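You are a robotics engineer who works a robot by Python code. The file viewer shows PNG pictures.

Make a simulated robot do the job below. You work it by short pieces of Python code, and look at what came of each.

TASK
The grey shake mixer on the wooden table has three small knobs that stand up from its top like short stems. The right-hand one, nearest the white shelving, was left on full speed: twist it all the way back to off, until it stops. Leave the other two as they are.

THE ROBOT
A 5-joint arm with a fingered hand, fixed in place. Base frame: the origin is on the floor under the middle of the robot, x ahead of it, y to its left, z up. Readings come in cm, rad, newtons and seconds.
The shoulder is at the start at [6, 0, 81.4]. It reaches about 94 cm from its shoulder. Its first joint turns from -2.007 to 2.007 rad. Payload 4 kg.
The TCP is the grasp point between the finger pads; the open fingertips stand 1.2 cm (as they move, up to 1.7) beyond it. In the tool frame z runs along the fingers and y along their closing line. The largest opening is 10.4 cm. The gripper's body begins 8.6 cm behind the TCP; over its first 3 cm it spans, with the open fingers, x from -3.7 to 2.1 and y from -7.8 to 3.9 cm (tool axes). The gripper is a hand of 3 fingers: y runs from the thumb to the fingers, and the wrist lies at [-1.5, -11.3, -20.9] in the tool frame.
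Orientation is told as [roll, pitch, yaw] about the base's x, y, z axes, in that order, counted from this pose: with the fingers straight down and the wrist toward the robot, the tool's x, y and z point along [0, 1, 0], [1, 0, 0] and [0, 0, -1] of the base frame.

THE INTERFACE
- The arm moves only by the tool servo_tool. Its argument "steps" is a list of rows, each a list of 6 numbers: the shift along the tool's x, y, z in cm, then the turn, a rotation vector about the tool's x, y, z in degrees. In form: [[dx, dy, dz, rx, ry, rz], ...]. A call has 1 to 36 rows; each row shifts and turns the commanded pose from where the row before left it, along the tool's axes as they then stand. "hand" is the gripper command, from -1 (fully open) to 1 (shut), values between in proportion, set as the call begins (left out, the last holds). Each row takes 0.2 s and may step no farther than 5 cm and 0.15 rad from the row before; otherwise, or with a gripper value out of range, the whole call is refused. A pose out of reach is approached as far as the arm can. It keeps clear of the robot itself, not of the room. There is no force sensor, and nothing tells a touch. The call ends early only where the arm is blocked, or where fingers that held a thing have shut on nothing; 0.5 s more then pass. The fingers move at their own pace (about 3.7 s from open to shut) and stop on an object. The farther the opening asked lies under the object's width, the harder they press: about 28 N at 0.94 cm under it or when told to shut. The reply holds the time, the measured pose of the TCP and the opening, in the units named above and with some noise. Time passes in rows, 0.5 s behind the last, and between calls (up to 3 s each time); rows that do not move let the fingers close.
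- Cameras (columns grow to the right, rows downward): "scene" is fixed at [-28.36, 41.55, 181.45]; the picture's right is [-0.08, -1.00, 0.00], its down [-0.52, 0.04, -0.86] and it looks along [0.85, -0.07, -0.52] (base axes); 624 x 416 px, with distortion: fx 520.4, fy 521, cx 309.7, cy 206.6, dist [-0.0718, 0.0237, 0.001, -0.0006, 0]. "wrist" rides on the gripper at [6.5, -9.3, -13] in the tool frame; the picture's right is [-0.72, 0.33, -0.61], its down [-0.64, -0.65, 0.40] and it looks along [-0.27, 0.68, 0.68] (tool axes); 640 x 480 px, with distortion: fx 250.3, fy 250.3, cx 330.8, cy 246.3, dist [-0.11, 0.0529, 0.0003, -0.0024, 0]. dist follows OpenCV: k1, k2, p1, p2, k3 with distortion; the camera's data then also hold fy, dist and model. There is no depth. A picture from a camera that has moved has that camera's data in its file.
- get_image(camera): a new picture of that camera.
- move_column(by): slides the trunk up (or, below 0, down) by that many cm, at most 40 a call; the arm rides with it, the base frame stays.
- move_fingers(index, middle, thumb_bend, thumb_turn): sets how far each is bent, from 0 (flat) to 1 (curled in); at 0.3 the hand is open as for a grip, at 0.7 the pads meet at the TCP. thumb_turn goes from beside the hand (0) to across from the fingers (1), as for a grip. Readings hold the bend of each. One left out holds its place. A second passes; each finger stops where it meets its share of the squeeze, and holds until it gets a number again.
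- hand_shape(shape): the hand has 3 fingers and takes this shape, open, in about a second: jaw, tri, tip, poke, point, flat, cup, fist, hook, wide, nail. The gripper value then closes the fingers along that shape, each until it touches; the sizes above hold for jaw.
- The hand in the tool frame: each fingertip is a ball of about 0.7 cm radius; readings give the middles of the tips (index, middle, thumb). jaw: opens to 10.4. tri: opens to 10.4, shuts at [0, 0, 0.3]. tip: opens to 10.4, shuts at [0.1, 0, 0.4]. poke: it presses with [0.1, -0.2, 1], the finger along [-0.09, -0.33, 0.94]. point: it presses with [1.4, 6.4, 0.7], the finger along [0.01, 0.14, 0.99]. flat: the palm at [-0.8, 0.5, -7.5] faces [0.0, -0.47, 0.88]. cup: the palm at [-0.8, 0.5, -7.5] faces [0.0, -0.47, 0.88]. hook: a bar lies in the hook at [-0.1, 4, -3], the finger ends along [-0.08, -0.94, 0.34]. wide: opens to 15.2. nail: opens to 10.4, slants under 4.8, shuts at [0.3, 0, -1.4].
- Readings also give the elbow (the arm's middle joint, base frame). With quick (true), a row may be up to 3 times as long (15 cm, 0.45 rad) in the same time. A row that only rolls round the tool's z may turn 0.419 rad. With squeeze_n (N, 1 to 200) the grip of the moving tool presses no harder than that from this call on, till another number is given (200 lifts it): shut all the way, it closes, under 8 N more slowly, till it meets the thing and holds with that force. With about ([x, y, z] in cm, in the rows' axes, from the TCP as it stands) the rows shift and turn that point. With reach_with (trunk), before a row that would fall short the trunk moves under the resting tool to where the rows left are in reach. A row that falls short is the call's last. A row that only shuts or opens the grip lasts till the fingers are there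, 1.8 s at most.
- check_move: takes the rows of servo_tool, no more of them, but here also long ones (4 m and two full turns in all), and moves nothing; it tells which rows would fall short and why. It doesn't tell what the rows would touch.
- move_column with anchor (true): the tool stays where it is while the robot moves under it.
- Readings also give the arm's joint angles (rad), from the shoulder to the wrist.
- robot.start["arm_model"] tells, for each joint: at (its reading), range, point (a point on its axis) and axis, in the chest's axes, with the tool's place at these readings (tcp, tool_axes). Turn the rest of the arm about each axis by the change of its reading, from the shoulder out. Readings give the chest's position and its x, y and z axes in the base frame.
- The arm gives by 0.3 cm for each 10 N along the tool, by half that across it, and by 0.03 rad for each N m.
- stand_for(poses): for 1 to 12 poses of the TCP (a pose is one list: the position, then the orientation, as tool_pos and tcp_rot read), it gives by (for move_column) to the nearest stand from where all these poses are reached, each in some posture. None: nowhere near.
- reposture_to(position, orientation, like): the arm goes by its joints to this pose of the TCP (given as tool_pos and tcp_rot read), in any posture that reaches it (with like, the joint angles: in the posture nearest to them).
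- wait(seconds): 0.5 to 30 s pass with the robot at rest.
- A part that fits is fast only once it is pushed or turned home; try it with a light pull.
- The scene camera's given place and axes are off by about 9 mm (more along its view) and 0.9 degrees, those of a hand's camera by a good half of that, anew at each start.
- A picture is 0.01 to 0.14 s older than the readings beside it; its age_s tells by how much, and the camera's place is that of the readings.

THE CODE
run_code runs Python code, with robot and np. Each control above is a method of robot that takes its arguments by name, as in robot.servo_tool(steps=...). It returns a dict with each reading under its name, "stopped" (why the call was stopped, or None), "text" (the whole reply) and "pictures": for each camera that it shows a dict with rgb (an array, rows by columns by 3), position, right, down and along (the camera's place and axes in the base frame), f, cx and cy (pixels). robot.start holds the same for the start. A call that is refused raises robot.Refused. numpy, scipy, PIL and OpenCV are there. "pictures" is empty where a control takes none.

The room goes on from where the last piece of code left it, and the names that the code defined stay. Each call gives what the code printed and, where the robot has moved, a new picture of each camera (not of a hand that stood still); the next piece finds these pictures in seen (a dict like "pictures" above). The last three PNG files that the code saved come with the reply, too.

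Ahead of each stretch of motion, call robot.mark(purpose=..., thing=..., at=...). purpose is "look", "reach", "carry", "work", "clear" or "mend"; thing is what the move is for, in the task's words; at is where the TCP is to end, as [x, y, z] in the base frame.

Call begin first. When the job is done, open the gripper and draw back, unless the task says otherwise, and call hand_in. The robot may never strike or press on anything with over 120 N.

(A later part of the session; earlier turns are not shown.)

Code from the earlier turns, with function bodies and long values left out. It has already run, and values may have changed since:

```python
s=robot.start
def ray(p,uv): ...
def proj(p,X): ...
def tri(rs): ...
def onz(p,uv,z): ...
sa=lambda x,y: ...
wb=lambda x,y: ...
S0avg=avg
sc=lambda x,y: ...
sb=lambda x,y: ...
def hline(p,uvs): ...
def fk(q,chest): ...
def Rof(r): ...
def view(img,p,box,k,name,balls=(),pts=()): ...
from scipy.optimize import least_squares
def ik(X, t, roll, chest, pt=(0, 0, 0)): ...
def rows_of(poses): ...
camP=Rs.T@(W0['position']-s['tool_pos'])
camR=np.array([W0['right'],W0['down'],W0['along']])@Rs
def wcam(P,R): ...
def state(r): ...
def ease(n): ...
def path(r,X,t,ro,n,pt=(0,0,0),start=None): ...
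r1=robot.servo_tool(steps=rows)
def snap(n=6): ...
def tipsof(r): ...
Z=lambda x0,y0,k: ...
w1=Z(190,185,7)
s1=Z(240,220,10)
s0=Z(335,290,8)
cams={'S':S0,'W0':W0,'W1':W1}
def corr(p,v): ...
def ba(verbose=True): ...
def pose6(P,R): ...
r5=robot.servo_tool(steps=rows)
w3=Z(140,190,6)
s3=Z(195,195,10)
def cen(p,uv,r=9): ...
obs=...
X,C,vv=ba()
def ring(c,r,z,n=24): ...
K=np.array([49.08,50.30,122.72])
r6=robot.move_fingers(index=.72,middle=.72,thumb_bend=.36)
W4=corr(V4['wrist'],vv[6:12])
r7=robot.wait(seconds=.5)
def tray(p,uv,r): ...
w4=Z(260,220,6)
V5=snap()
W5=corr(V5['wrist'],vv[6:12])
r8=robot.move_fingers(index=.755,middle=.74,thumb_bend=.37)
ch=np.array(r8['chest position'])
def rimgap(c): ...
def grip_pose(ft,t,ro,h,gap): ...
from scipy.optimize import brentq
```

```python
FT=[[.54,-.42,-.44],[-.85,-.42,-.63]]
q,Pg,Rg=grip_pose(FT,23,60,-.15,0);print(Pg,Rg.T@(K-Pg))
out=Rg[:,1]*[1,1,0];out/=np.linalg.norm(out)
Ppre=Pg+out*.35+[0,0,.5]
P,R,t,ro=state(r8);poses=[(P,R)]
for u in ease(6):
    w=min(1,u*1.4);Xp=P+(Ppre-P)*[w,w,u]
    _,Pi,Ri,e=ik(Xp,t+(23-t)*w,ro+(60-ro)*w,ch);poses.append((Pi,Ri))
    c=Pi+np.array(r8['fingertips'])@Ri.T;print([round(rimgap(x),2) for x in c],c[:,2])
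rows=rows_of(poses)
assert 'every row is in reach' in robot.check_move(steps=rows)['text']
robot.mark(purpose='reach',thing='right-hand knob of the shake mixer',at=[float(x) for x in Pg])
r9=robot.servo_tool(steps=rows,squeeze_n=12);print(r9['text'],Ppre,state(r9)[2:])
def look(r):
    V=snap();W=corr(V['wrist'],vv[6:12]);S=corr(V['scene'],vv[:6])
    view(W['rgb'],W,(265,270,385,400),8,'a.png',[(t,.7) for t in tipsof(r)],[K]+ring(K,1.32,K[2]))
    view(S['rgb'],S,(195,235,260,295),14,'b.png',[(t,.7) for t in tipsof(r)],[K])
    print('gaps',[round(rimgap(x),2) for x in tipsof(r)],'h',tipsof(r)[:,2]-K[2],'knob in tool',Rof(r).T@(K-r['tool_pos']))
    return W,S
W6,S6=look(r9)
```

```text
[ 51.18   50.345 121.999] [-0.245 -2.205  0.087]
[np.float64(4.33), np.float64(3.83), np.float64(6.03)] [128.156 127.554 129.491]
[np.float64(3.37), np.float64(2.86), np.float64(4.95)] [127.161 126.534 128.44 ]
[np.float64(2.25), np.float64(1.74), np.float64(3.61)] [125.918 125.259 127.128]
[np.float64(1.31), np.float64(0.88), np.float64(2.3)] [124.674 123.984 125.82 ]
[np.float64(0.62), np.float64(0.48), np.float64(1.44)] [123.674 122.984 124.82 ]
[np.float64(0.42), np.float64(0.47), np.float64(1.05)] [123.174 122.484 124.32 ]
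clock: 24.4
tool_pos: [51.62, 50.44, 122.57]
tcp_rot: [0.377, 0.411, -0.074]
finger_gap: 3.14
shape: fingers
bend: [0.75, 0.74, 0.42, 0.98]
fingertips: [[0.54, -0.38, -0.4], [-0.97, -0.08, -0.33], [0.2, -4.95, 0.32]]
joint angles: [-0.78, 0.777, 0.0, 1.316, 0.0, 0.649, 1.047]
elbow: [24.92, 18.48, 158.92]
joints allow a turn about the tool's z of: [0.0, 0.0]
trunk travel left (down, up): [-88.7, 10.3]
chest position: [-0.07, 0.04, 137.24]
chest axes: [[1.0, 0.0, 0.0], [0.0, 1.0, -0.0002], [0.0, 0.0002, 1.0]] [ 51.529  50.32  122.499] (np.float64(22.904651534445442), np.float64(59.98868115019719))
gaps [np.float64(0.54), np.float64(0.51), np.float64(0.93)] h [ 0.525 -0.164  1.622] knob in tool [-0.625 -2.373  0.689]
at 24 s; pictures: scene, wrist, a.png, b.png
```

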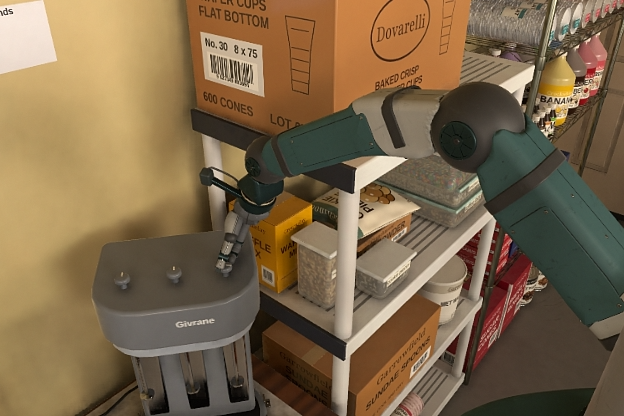

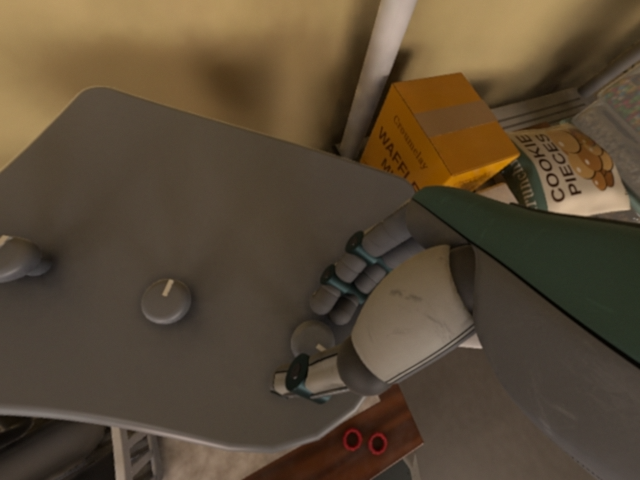

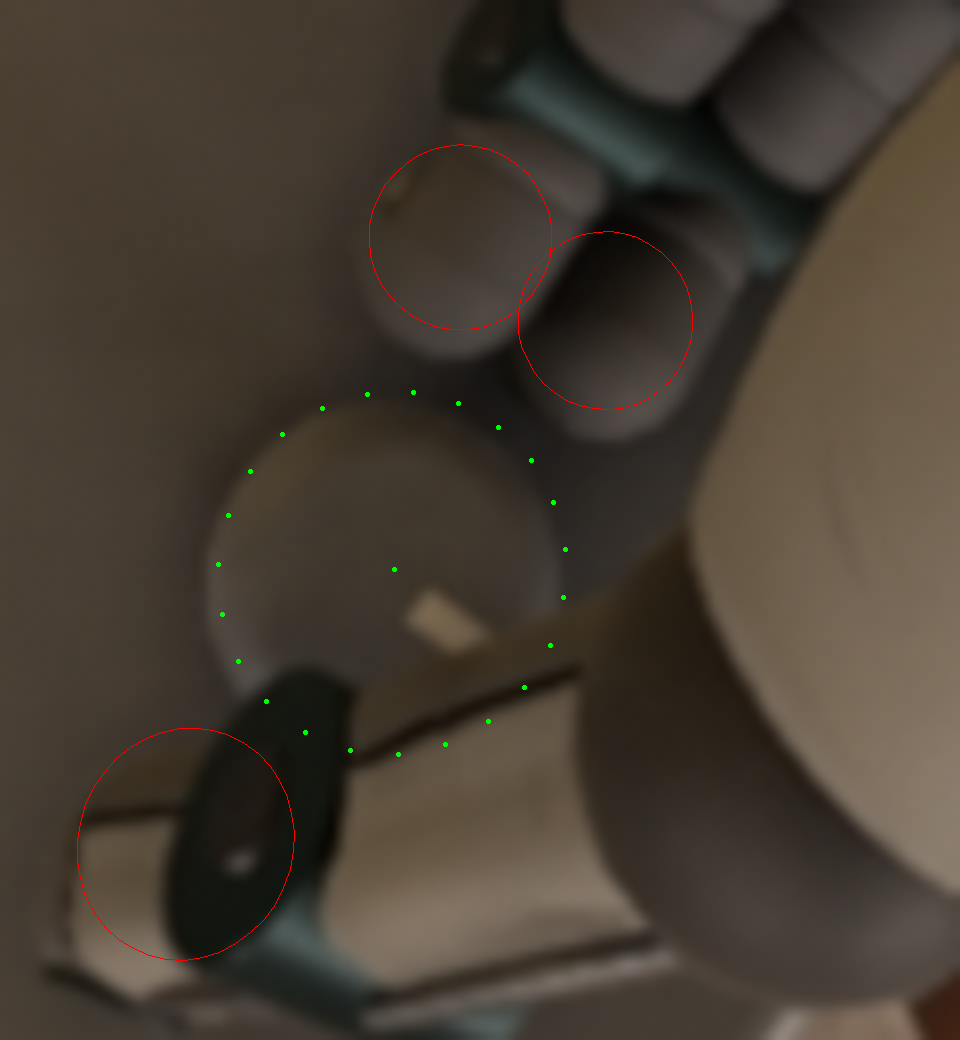

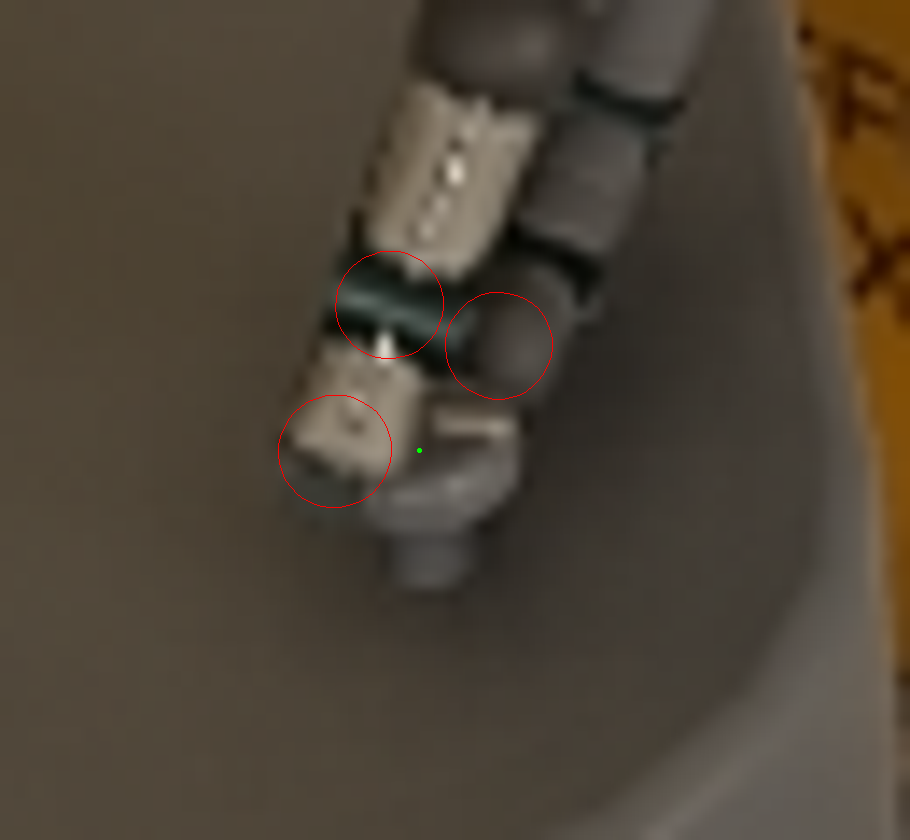

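```python
w6=Z(265,270,8);cams['W6']=dict(seen['wrist']);cams['W6']['rgb']=W6['rgb']
obs+=[('W6','hR',w6(384,579),.6),('W6','mM',cen(W6,(168,287),12),.7),('W6','hM',(165.5,301.5),1)]
def ends(r,ang): return tipsof(r)+.2*np.array([[0,np.sin(np.radians(a)),np.cos(np.radians(a))] for a in ang])@Rof(r).T
e0,e1,e3,e6=ends(s,(22,22,-10)),ends(r1,(22,22,-10)),ends(r5,(22,22,-10)),ends(r9,(-62,-56,0))
fixed=[('S',e0[0],s0(155,460),1),('S',e0[1],s0(168,385),1.5),('S',e0[2],s0(852,858),1.2),('S',e1[0],s1(217,377),.7),('S',e1[1],s1(288,375),.7),('S',e1[2],s1(612,1003),.8),
('W1',e1[0],w1(1078,400),.7),('W1',e1[1],w1(1178,495),.7),('W1',e1[2],(280.5,397),3),('S',e3[1],s3(412,425),.6),('S',e3[2],s3(250,500),.7),('W6',e6[0],w6(453,267),.7),('W6',e6[1],w6(606,352),.7)]
X,C,vv=ba()
```

```text
cost 63.407571177352295 83 max 2.154757711891051 28
[ 0.733 -0.482  2.526 -0.248 -0.205 -0.018 -0.003 -0.115  1.247  0.519
  0.002 -0.374] [0.291 0.319 0.318 0.214 0.194 0.219 0.056 0.065 0.108 0.161 0.131 0.21 ]
G [ 40.607  58.337 117.147] [0.099 0.112 0.129]
c1 [ 83.551  54.905 156.298] [0.655 0.243 0.184]
c2 [ 71.357  42.151 156.33 ] [0.456 0.177 0.156]
c3 [ 72.332  42.451 145.93 ] [0.573 0.164 0.183]
c4 [ 83.114  54.705 146.068] [0.75  0.234 0.233]
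e [ 41.153  52.59  117.234] [0.1   0.093 0.129]
hL [ 46.862  68.305 122.654] [0.102 0.115 0.116]
hM [ 47.954  59.357 122.671] [0.06  0.065 0.092]
hR [ 49.052  50.43  122.538] [0.042 0.037 0.079]
mL [ 47.638  68.361 123.209] [0.088 0.094 0.104]
mM [ 48.697  59.433 123.165] [0.057 0.06  0.084]
mR [ 48.893  49.699 123.133] [0.051 0.04  0.071]
pp [ 69.304  79.217 155.305] [0.464 0.296 0.192]
at 24 s; pictures: none, as the robot has not moved
```

```python
K=np.array([49.04,50.43,122.63])
FT=[[.54,-.60,-.35],[-.85,-.60,-.55]]
q,Pg,Rg=grip_pose(FT,23,60,-.15,-.08);print(Pg,Rg.T@(K-Pg))
rows,poses=path(r9,Pg,23,60,2)
r10=robot.servo_tool(steps=rows);print(r10['tool_pos'],r10['fingertips'],r10['stopped'])
r11=robot.move_fingers(index=.76,middle=.76,thumb_bend=.54);print(r11['text'])
W7,S7=look(r11)
```

```text
[ 51.249  50.45  121.91 ] [-0.245 -2.307  0.135]
[51.18, 50.3, 122.03] [[0.54, -0.38, -0.4], [-1.0, -0.03, -0.47], [0.2, -4.95, 0.32]] None
clock: 26.3
tool_pos: [51.02, 50.41, 122.12]
tcp_rot: [0.379, 0.411, -0.072]
finger_gap: 1.66
shape: fingers
bend: [0.76, 0.76, 0.55, 0.98]
fingertips: [[0.52, -0.59, -0.45], [-1.02, -0.44, -0.72], [0.34, -3.61, 0.43]]
joint angles: [-0.784, 0.773, 0.0, 1.339, 0.0, 0.63, 1.052]
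elbow: [24.85, 18.65, 159.1]
trunk travel left (down, up): [-88.7, 10.3]
chest position: [-0.2, 0.02, 137.16]
chest axes: [[1.0, 0.0003, 0.0006], [-0.0003, 1.0, -0.0002], [-0.0006, 0.0002, 1.0]]
gaps [np.float64(-0.25), np.float64(-0.01), np.float64(-0.2)] h [ 0.285 -0.067  0.681] knob in tool [-0.233 -2.015  0.254]
at 26 s; pictures: scene, wrist, a.png, b.png
```

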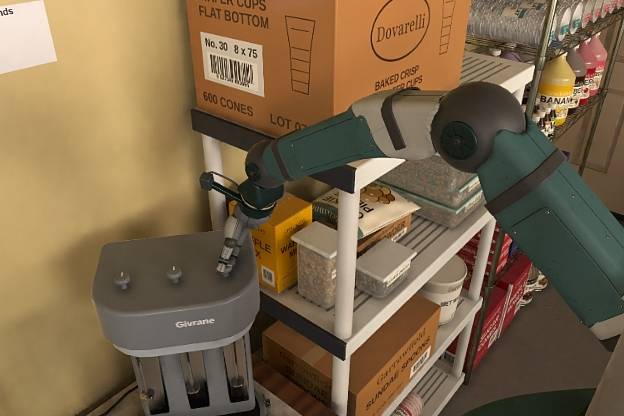

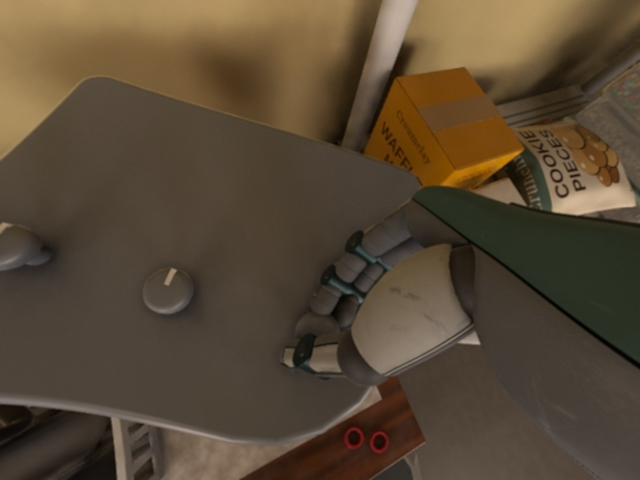

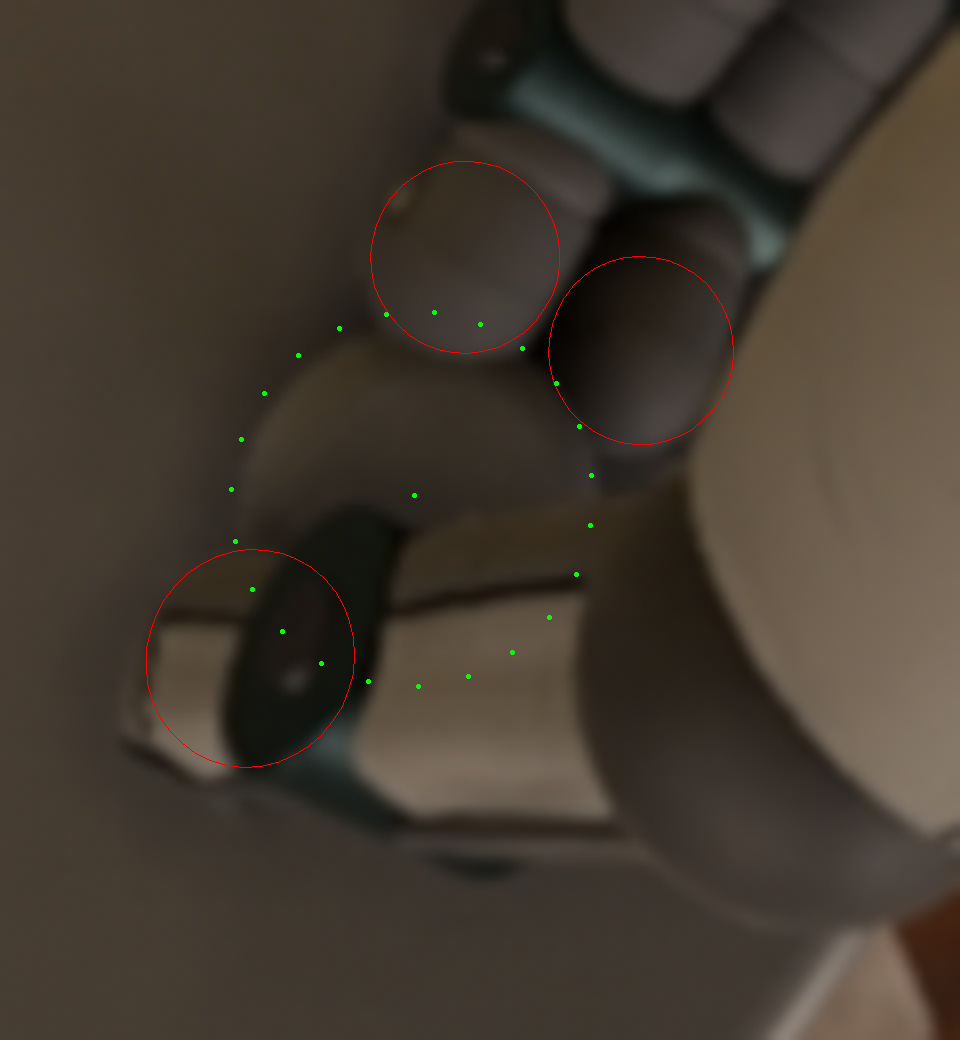

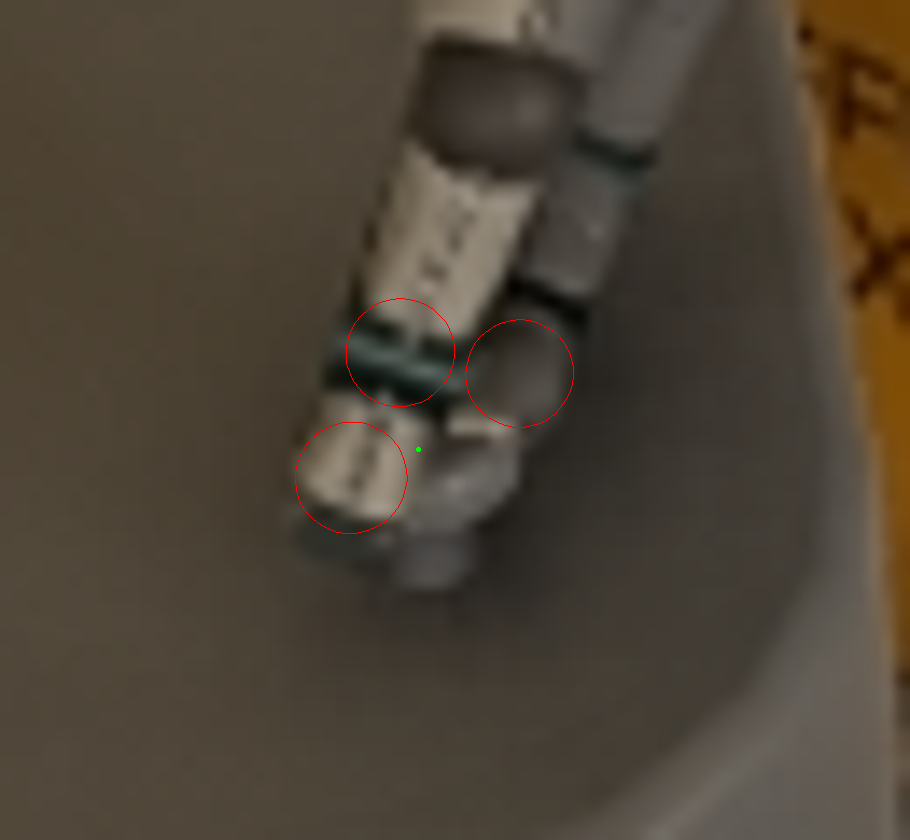

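```python
def turn_poses(r0,r1,n,first=None):
    ps=[first]
    for u in ease(n):
        ro=r0+(r1-r0)*u;b=min(1,(60-ro)/15)
        ps.append(grip_pose(FT,23,ro,-.15-.13*b,-.08-.1*b)[1:])
    return ps
ps=turn_poses(60,18,8,(Pg,Rg));rows=rows_of(ps)
allrows=rows+rows_of(turn_poses(18,-70,14,ps[-1]))
c=robot.check_move(steps=allrows);print(c['text'],np.abs(allrows).max(0))
assert 'every row is in reach' in c['text']
robot.mark(purpose='work',thing='right-hand knob of the shake mixer',at=[float(x) for x in grip_pose(FT,23,-66,-.28,-.18)[1]])
r12=robot.servo_tool(steps=rows);print(r12['text'],ps[-1][0],state(r12)[2:]);last=ps[-1]
W8,S8=look(r12)
```

```text
every row is in reach
fingertips at the last pose, as now bent (base frame): [[47.7, 51.5, 122.2], [48.7, 52.4, 122.9], [49.3, 48.8, 122.9]] [0.231 0.056 0.153 0.147 4.444 6.214]
clock: 28.4
tool_pos: [50.58, 51.68, 122.36]
tcp_rot: [0.128, 0.26, 0.558]
finger_gap: 1.7
shape: fingers
bend: [0.75, 0.75, 0.55, 0.99]
fingertips: [[0.51, -0.39, -0.46], [-1.12, -0.38, -0.58], [0.19, -3.53, 0.58]]
joint angles: [-0.822, 0.853, 0.0, 1.157, 0.0, 0.73, 0.319]
elbow: [24.94, 20.59, 156.8]
joints allow a turn about the tool's z of: [0.0, 0.0]
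trunk travel left (down, up): [-88.7, 10.3]
chest position: [-0.17, -0.03, 137.24]
chest axes: [[1.0, 0.0004, 0.0011], [-0.0004, 1.0, 0.0], [-0.0011, 0.0, 1.0]] [ 50.742  51.749 121.783] (np.float64(23.044288210935623), np.float64(18.27735366467326))
gaps [np.float64(-0.12), np.float64(-0.05), np.float64(-0.36)] h [0.334 0.245 0.105] knob in tool [-0.274 -1.972  0.212]
at 28 s; pictures: scene, wrist, a.png, b.png
```

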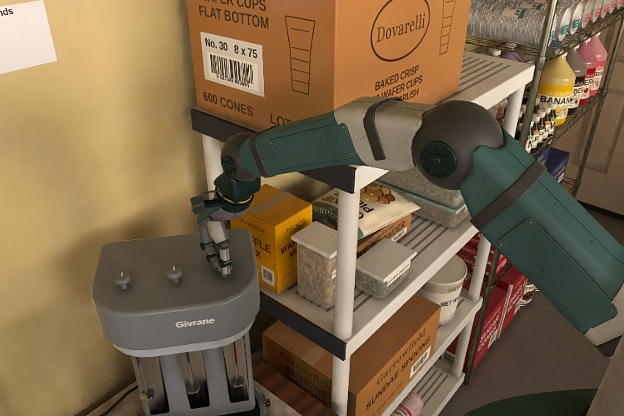

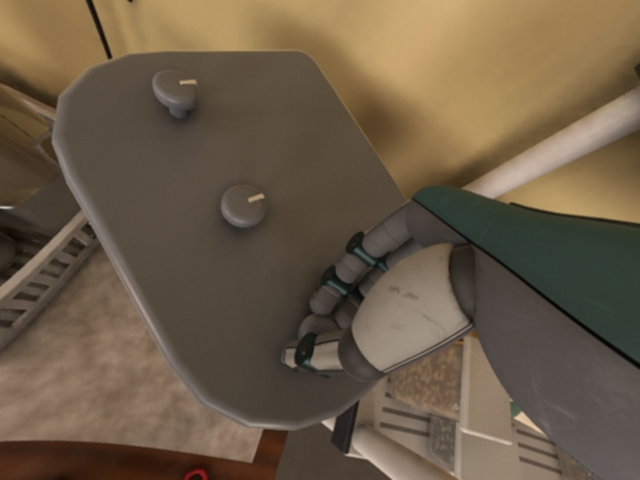

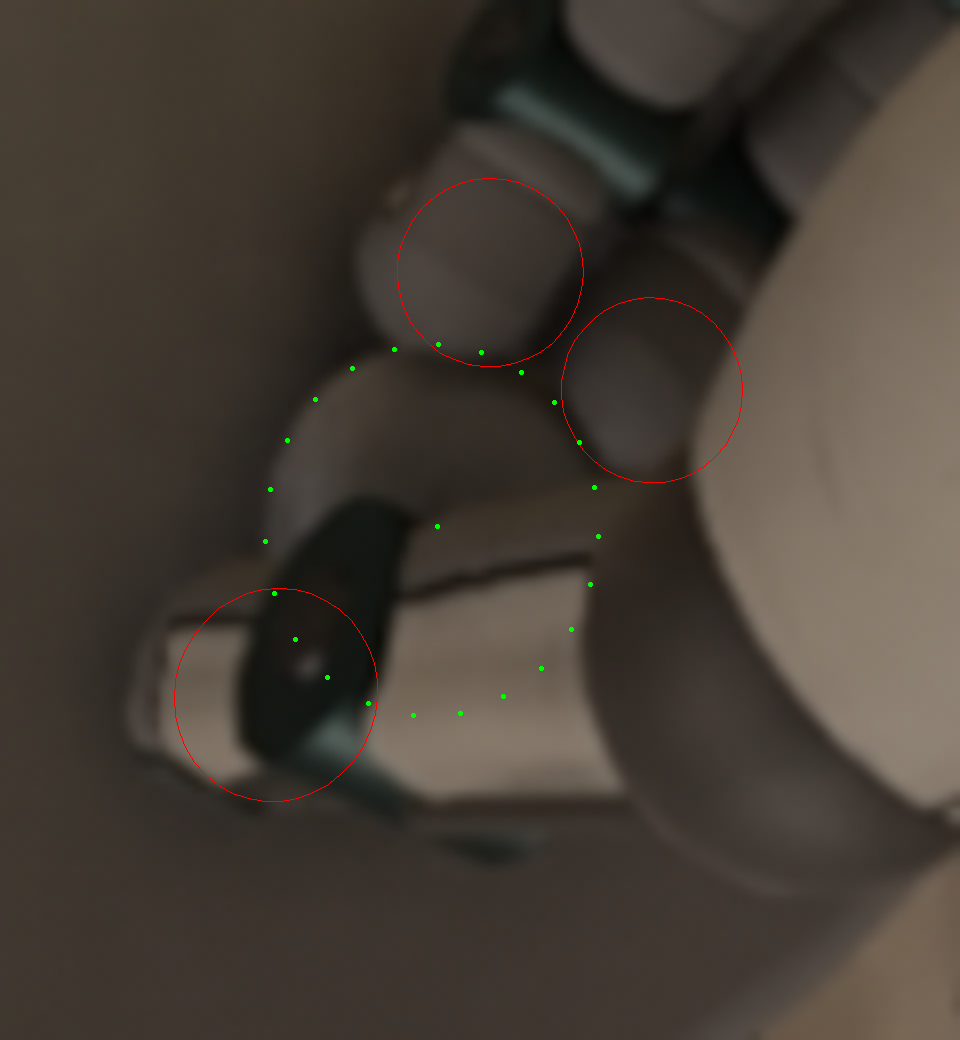

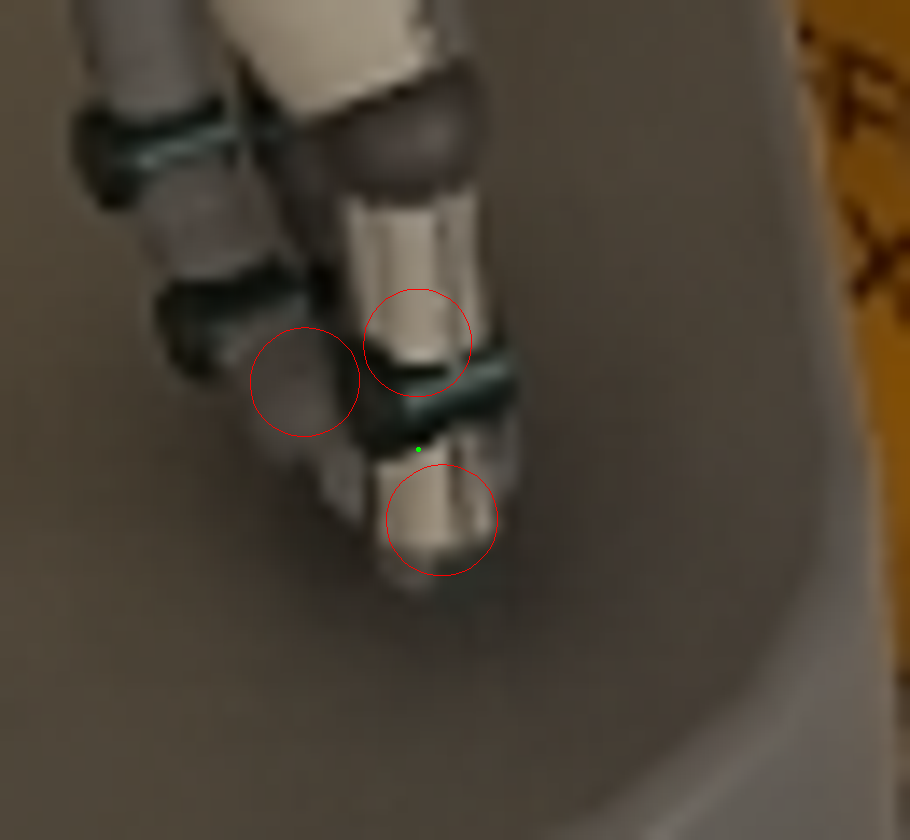

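```python
for n,r in [('r9',r9),('r10',r10),('r11',r11),('r12',r12)]:
    print(n,r['tool_pos'],fk(r['joint angles'],ch)[0],r['chest axes'][0],r['chest axes'][1])
def toolfromcam(p):
    R=np.array([p['right'],p['down'],p['along']]).T@camR;return p['position']-R@camP
print(toolfromcam(seen['wrist']))
print(cen(W8,(188,82),14),cen(W8,(256,198),14),proj(W8,[X['mL'],X['mM']]))
for uv in [sc(170,240),sc(689,183)]: print(cen(dict(rgb=S0avg),uv,4),cen(S8,uv,4))
r13=robot.wait(seconds=.5);print(r13['text'])
```

```text
r9 [51.62, 50.44, 122.57] [ 51.46   50.422 122.517] [1.0, 0.0, 0.0] [0.0, 1.0, -0.0002]
r10 [51.18, 50.3, 122.03] [ 51.038  50.386 122.029] [1.0, 0.0, -0.0001] [0.0, 1.0, -0.0002]
r11 [51.02, 50.41, 122.12] [ 51.009  50.358 122.013] [1.0, 0.0003, 0.0006] [-0.0003, 1.0, -0.0002]
r12 [50.58, 51.68, 122.36] [ 50.549  51.765 122.269] [1.0, 0.0004, 0.0011] [-0.0004, 1.0, 0.0]
[ 50.448  51.829 122.425]
(187.40336860289358, 81.58767004966532) (255.55271202725132, 197.34448423443098) [[187.433  82.484]
 [254.771 198.289]]
(121.6329233680227, 273.59602649006627) (121.61922714420359, 273.59849198868994)
(173.3219696969697, 268.10227272727275) (173.31502669717773, 268.08390541571316)
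clock: 28.9
tool_pos: [50.58, 51.68, 122.35]
tcp_rot: [0.128, 0.26, 0.558]
finger_gap: 1.68
shape: fingers
bend: [0.75, 0.75, 0.55, 0.99]
fingertips: [[0.51, -0.39, -0.46], [-1.12, -0.38, -0.58], [0.19, -3.53, 0.58]]
joint angles: [-0.822, 0.853, 0.0, 1.157, 0.0, 0.73, 0.321]
elbow: [24.94, 20.59, 156.8]
trunk travel left (down, up): [-88.7, 10.3]
chest position: [-0.16, -0.03, 137.23]
chest axes: [[1.0, 0.0001, 0.0011], [-0.0001, 1.0, 0.0], [-0.0011, 0.0, 1.0]]
at 29 s; pictures: scene, wrist
```

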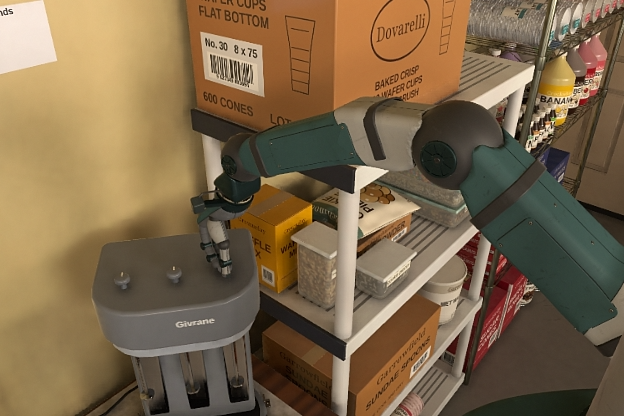

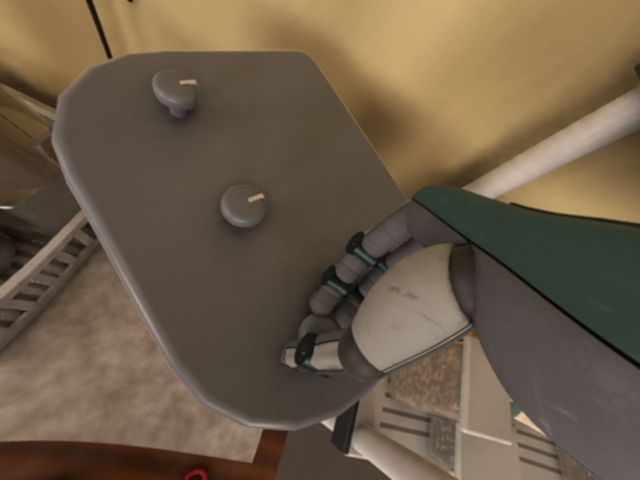

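```python
pt0=last[1].T@(K-last[0]);pt1=np.array([-.25,-2.12,.12]);print(pt0)
ps=[last]
for u in ease(13):
    ro=18+(-66-18)*u;b=min(1,(18-ro)/18)
    ps.append(ik(K,23,ro,ch,pt0+(pt1-pt0)*b)[1:3])
rows=rows_of(ps)
c=robot.check_move(steps=rows);print(c['text'],np.abs(rows).max(0))
assert 'every row is in reach' in c['text']
r14=robot.servo_tool(steps=rows);print(r14['text'],ps[-1][0],state(r14)[2:]);last=ps[-1]
W9,S9=look(r14)
for r in (r11,r12,r14): print([round(float(np.degrees(np.arctan2(*(x-K)[[1,0]]))),1) for x in tipsof(r)])
```

```text
[-0.175 -2.289 -0.292]
every row is in reach
fingertips at the last pose, as now bent (base frame): [[47.7, 51.5, 122.2], [48.9, 52.4, 122.9], [49.1, 48.8, 122.8]] [0.275 0.11  0.138 0.146 4.606 6.468]
clock: 31.9
tool_pos: [48.02, 51.82, 121.9]
tcp_rot: [-0.406, 0.435, 1.856]
finger_gap: 1.67
shape: fingers
bend: [0.75, 0.75, 0.55, 1.0]
fingertips: [[0.7, -0.61, -0.41], [-1.14, -0.29, -0.57], [0.13, -3.58, 0.53]]
joint angles: [-0.929, 0.81, 0.0, 1.251, 0.0, 0.677, -1.14]
elbow: [22.23, 21.59, 158.03]
joints allow a turn about the tool's z of: [0.0, 0.0]
trunk travel left (down, up): [-88.7, 10.3]
chest position: [0.06, -0.19, 137.35]
chest axes: [[1.0, 0.0, 0.0005], [0.0, 1.0, 0.001], [-0.0005, -0.001, 1.0]] [ 48.213  52.187 121.735] (np.float64(23.219390571155174), np.float64(-65.31718864491384))
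gaps [np.float64(-0.18), np.float64(-0.21), np.float64(-0.08)] h [-0.382  0.275  0.291] knob in tool [-0.532 -1.778  0.251]
[10.5, -37.0, 153.4]
[53.8, 3.2, -165.8]
[157.8, 98.8, -88.7]
at 32 s; pictures: scene, wrist, a.png, b.png
```

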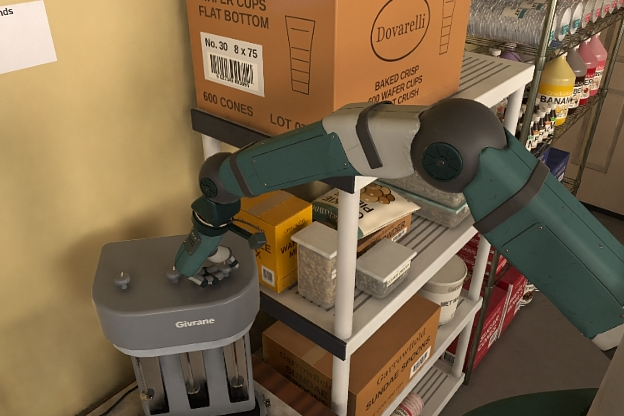

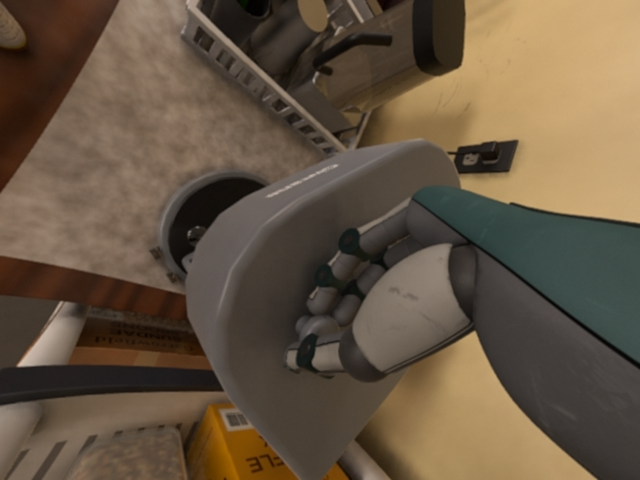

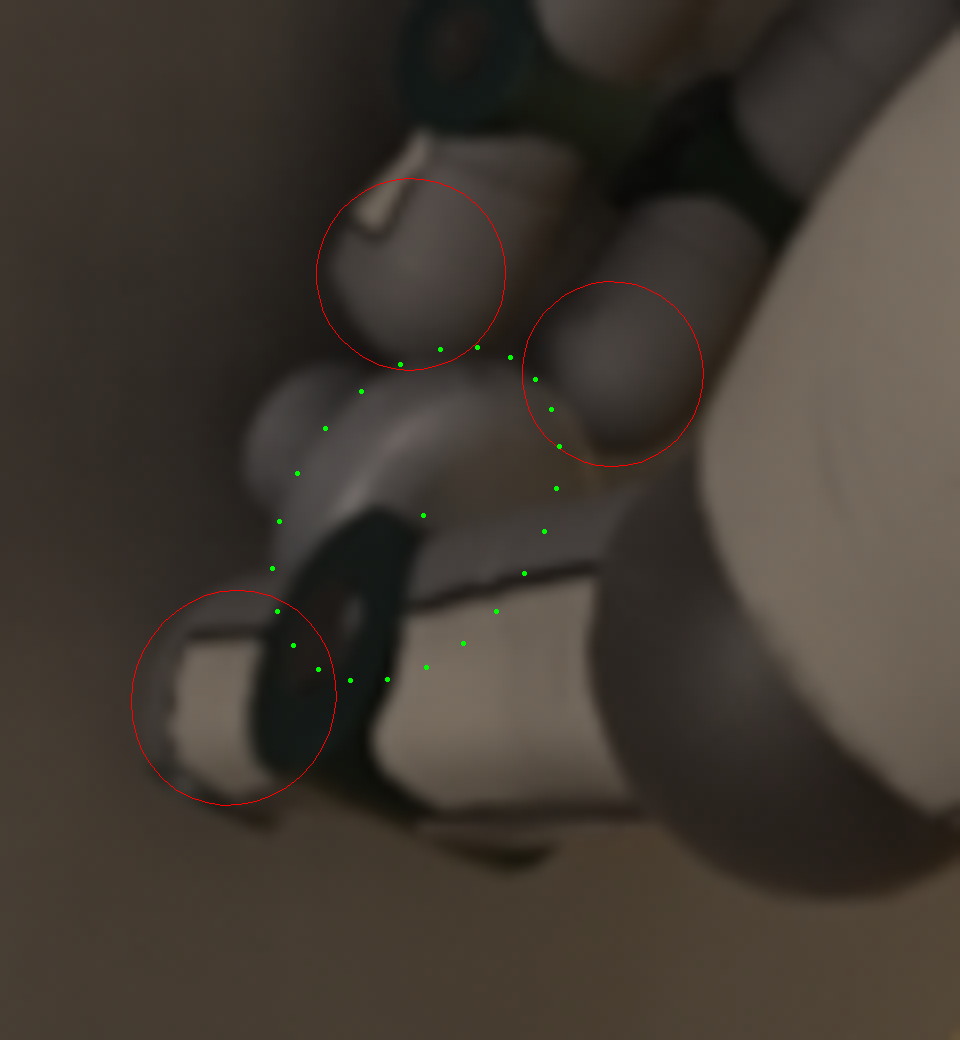

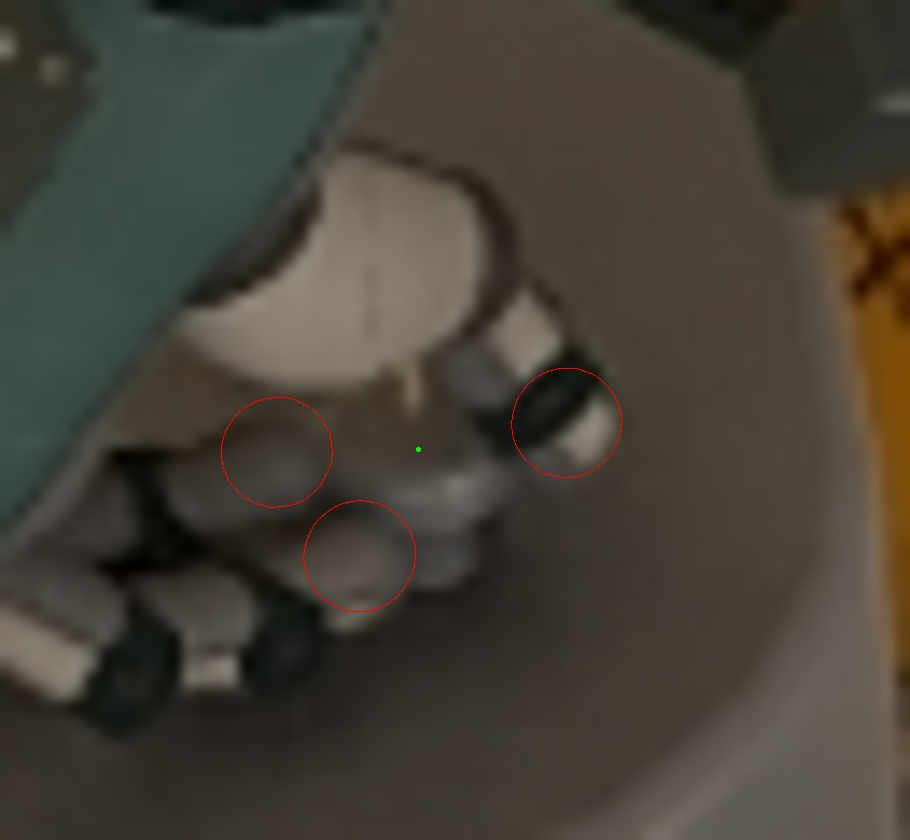

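```python
S=corr(snap(12)['scene'],vv[:6])
zm=X['mR'][2]
# knob axis from the start mark (-103 deg, 0.75 cm out), as this camera sees it
c0=onz(S,sc(1238,153),zm)-.75*np.array([np.cos(np.radians(-103)),np.sin(np.radians(-103)),0]);print(c0)
pts=[c0+r_*np.array([np.cos(np.radians(a)),np.sin(np.radians(a)),0]) for a in (7,) for r_ in (0,.25,.5,.75,1,1.27)]+[c0+1.27*np.array([np.cos(np.radians(a)),np.sin(np.radians(a)),0]) for a in (-3,-13,17)]
view(S['rgb'],S,(212,253,238,279),32,'a.png',pts=pts)
m=onz(S,Z(195,235,14)(412,393),zm);print(m,np.degrees(np.arctan2(*(m-c0)[[1,0]])))
print(cen(S,sc(170,240),4))
```

```text
[ 49.044  50.409 123.133]
[ 49.591  50.504 123.133] 9.850381569413901
(121.61405197305099, 273.5871029836381)
at 32 s; pictures: a.png
```

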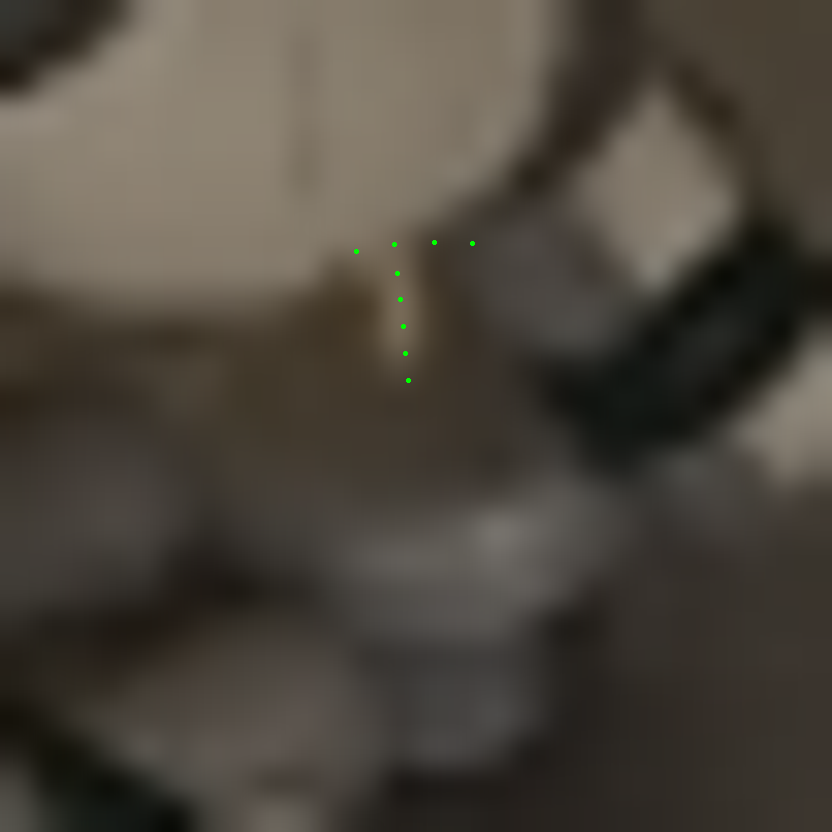

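```python
ps=[last]+[ik(K,23,ro,ch,pt1+[0,.08*i,0])[1:3] for i,ro in ((1,-70),(2,-74))]
robot.mark(purpose='work',thing='right-hand knob of the shake mixer',at=[float(x) for x in ps[-1][0]])
r15=robot.servo_tool(steps=rows_of(ps));print(r15['text'],ps[-1][0],state(r15)[2:]);last=ps[-1]
S=corr(snap(12)['scene'],vv[:6])
view(S['rgb'],S,(212,253,238,279),32,'a.png',pts=pts)
print(cen(S,sc(170,240),4))
```

```text
clock: 32.7
tool_pos: [48.03, 51.49, 121.77]
tcp_rot: [-0.442, 0.482, 1.975]
finger_gap: 1.49
shape: fingers
bend: [0.76, 0.75, 0.55, 0.99]
fingertips: [[0.57, -0.58, -0.51], [-1.1, -0.2, -0.57], [0.31, -3.44, 0.39]]
joint angles: [-0.932, 0.792, 0.0, 1.29, 0.0, 0.653, -1.285]
elbow: [22.09, 21.72, 158.5]
joints allow a turn about the tool's z of: [0.0, 0.0]
trunk travel left (down, up): [-88.7, 10.3]
chest position: [0.06, -0.17, 137.35]
chest axes: [[1.0, -0.0001, 0.0005], [0.0001, 1.0, 0.0009], [-0.0005, -0.0009, 1.0]] [ 48.088  51.905 121.715] (np.float64(23.27472663514983), np.float64(-73.62507667431078))
(121.61545988258317, 273.587084148728)
at 33 s; pictures: scene, wrist, a.png
```

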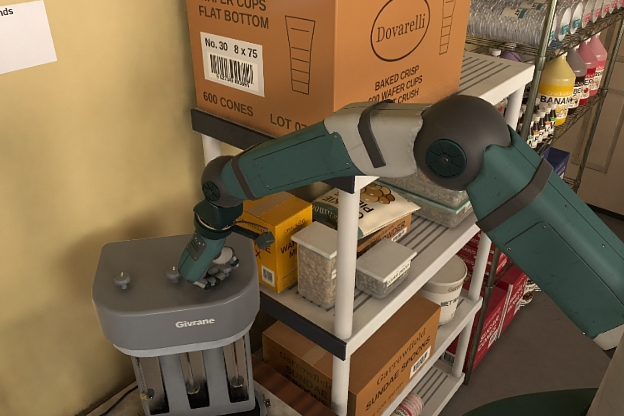

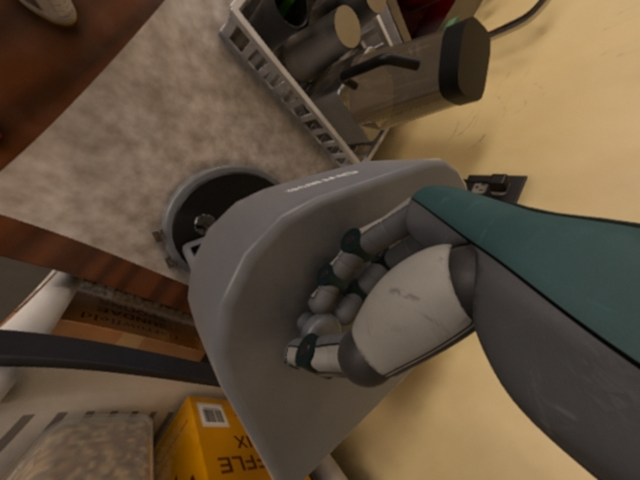

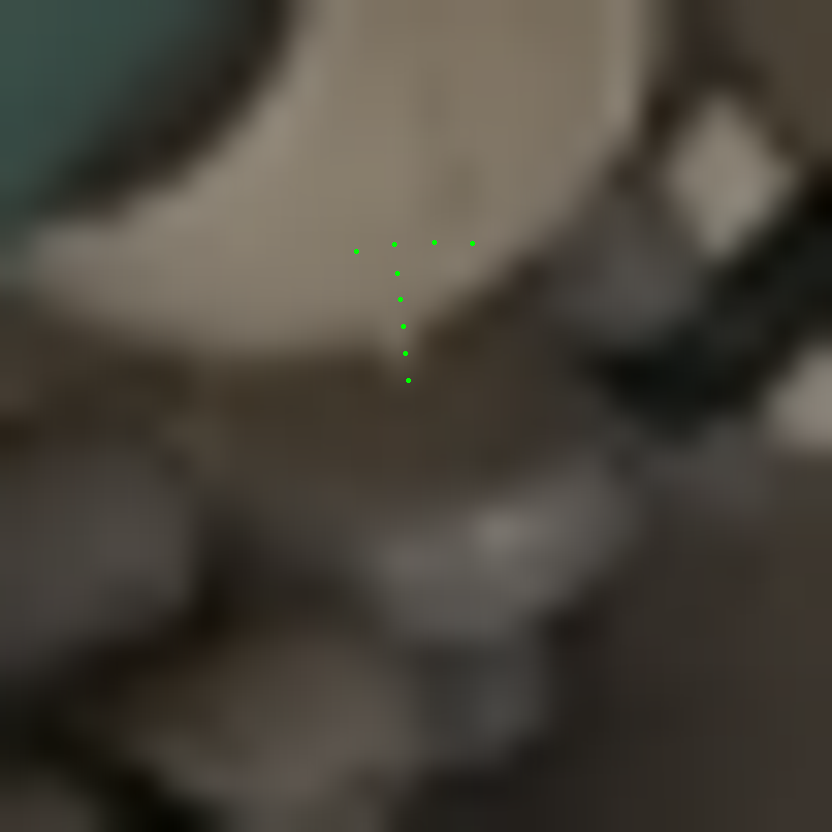

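```python
END=[42,44.5,133]
robot.mark(purpose='clear',thing='right-hand knob of the shake mixer',at=END)
r16=robot.move_fingers(index=.743,thumb_bend=.3);print(r16['text'])
W10,S10=look(r16)
view(S10['rgb'],S10,(212,253,238,279),32,'c.png',pts=pts)
```

```text
clock: 33.9
tool_pos: [48.02, 51.85, 121.85]
tcp_rot: [-0.442, 0.484, 1.982]
finger_gap: 4.08
shape: fingers
bend: [0.74, 0.75, 0.32, 0.99]
fingertips: [[0.53, -0.21, -0.18], [-1.1, -0.2, -0.57], [-0.34, -5.71, 0.21]]
joint angles: [-0.934, 0.794, 0.0, 1.285, 0.0, 0.656, -1.288]
elbow: [22.3, 21.46, 158.47]
trunk travel left (down, up): [-88.7, 10.3]
chest position: [-0.06, 0.05, 137.31]
chest axes: [[1.0, 0.0, 0.0], [0.0, 1.0, -0.0001], [0.0, 0.0001, 1.0]]
gaps [np.float64(-0.02), np.float64(0.01), np.float64(1.93)] h [-0.739  0.186  1.838] knob in tool [-0.287 -1.876  0.252]
at 34 s; pictures: scene, wrist, a.png, b.png, c.png
```

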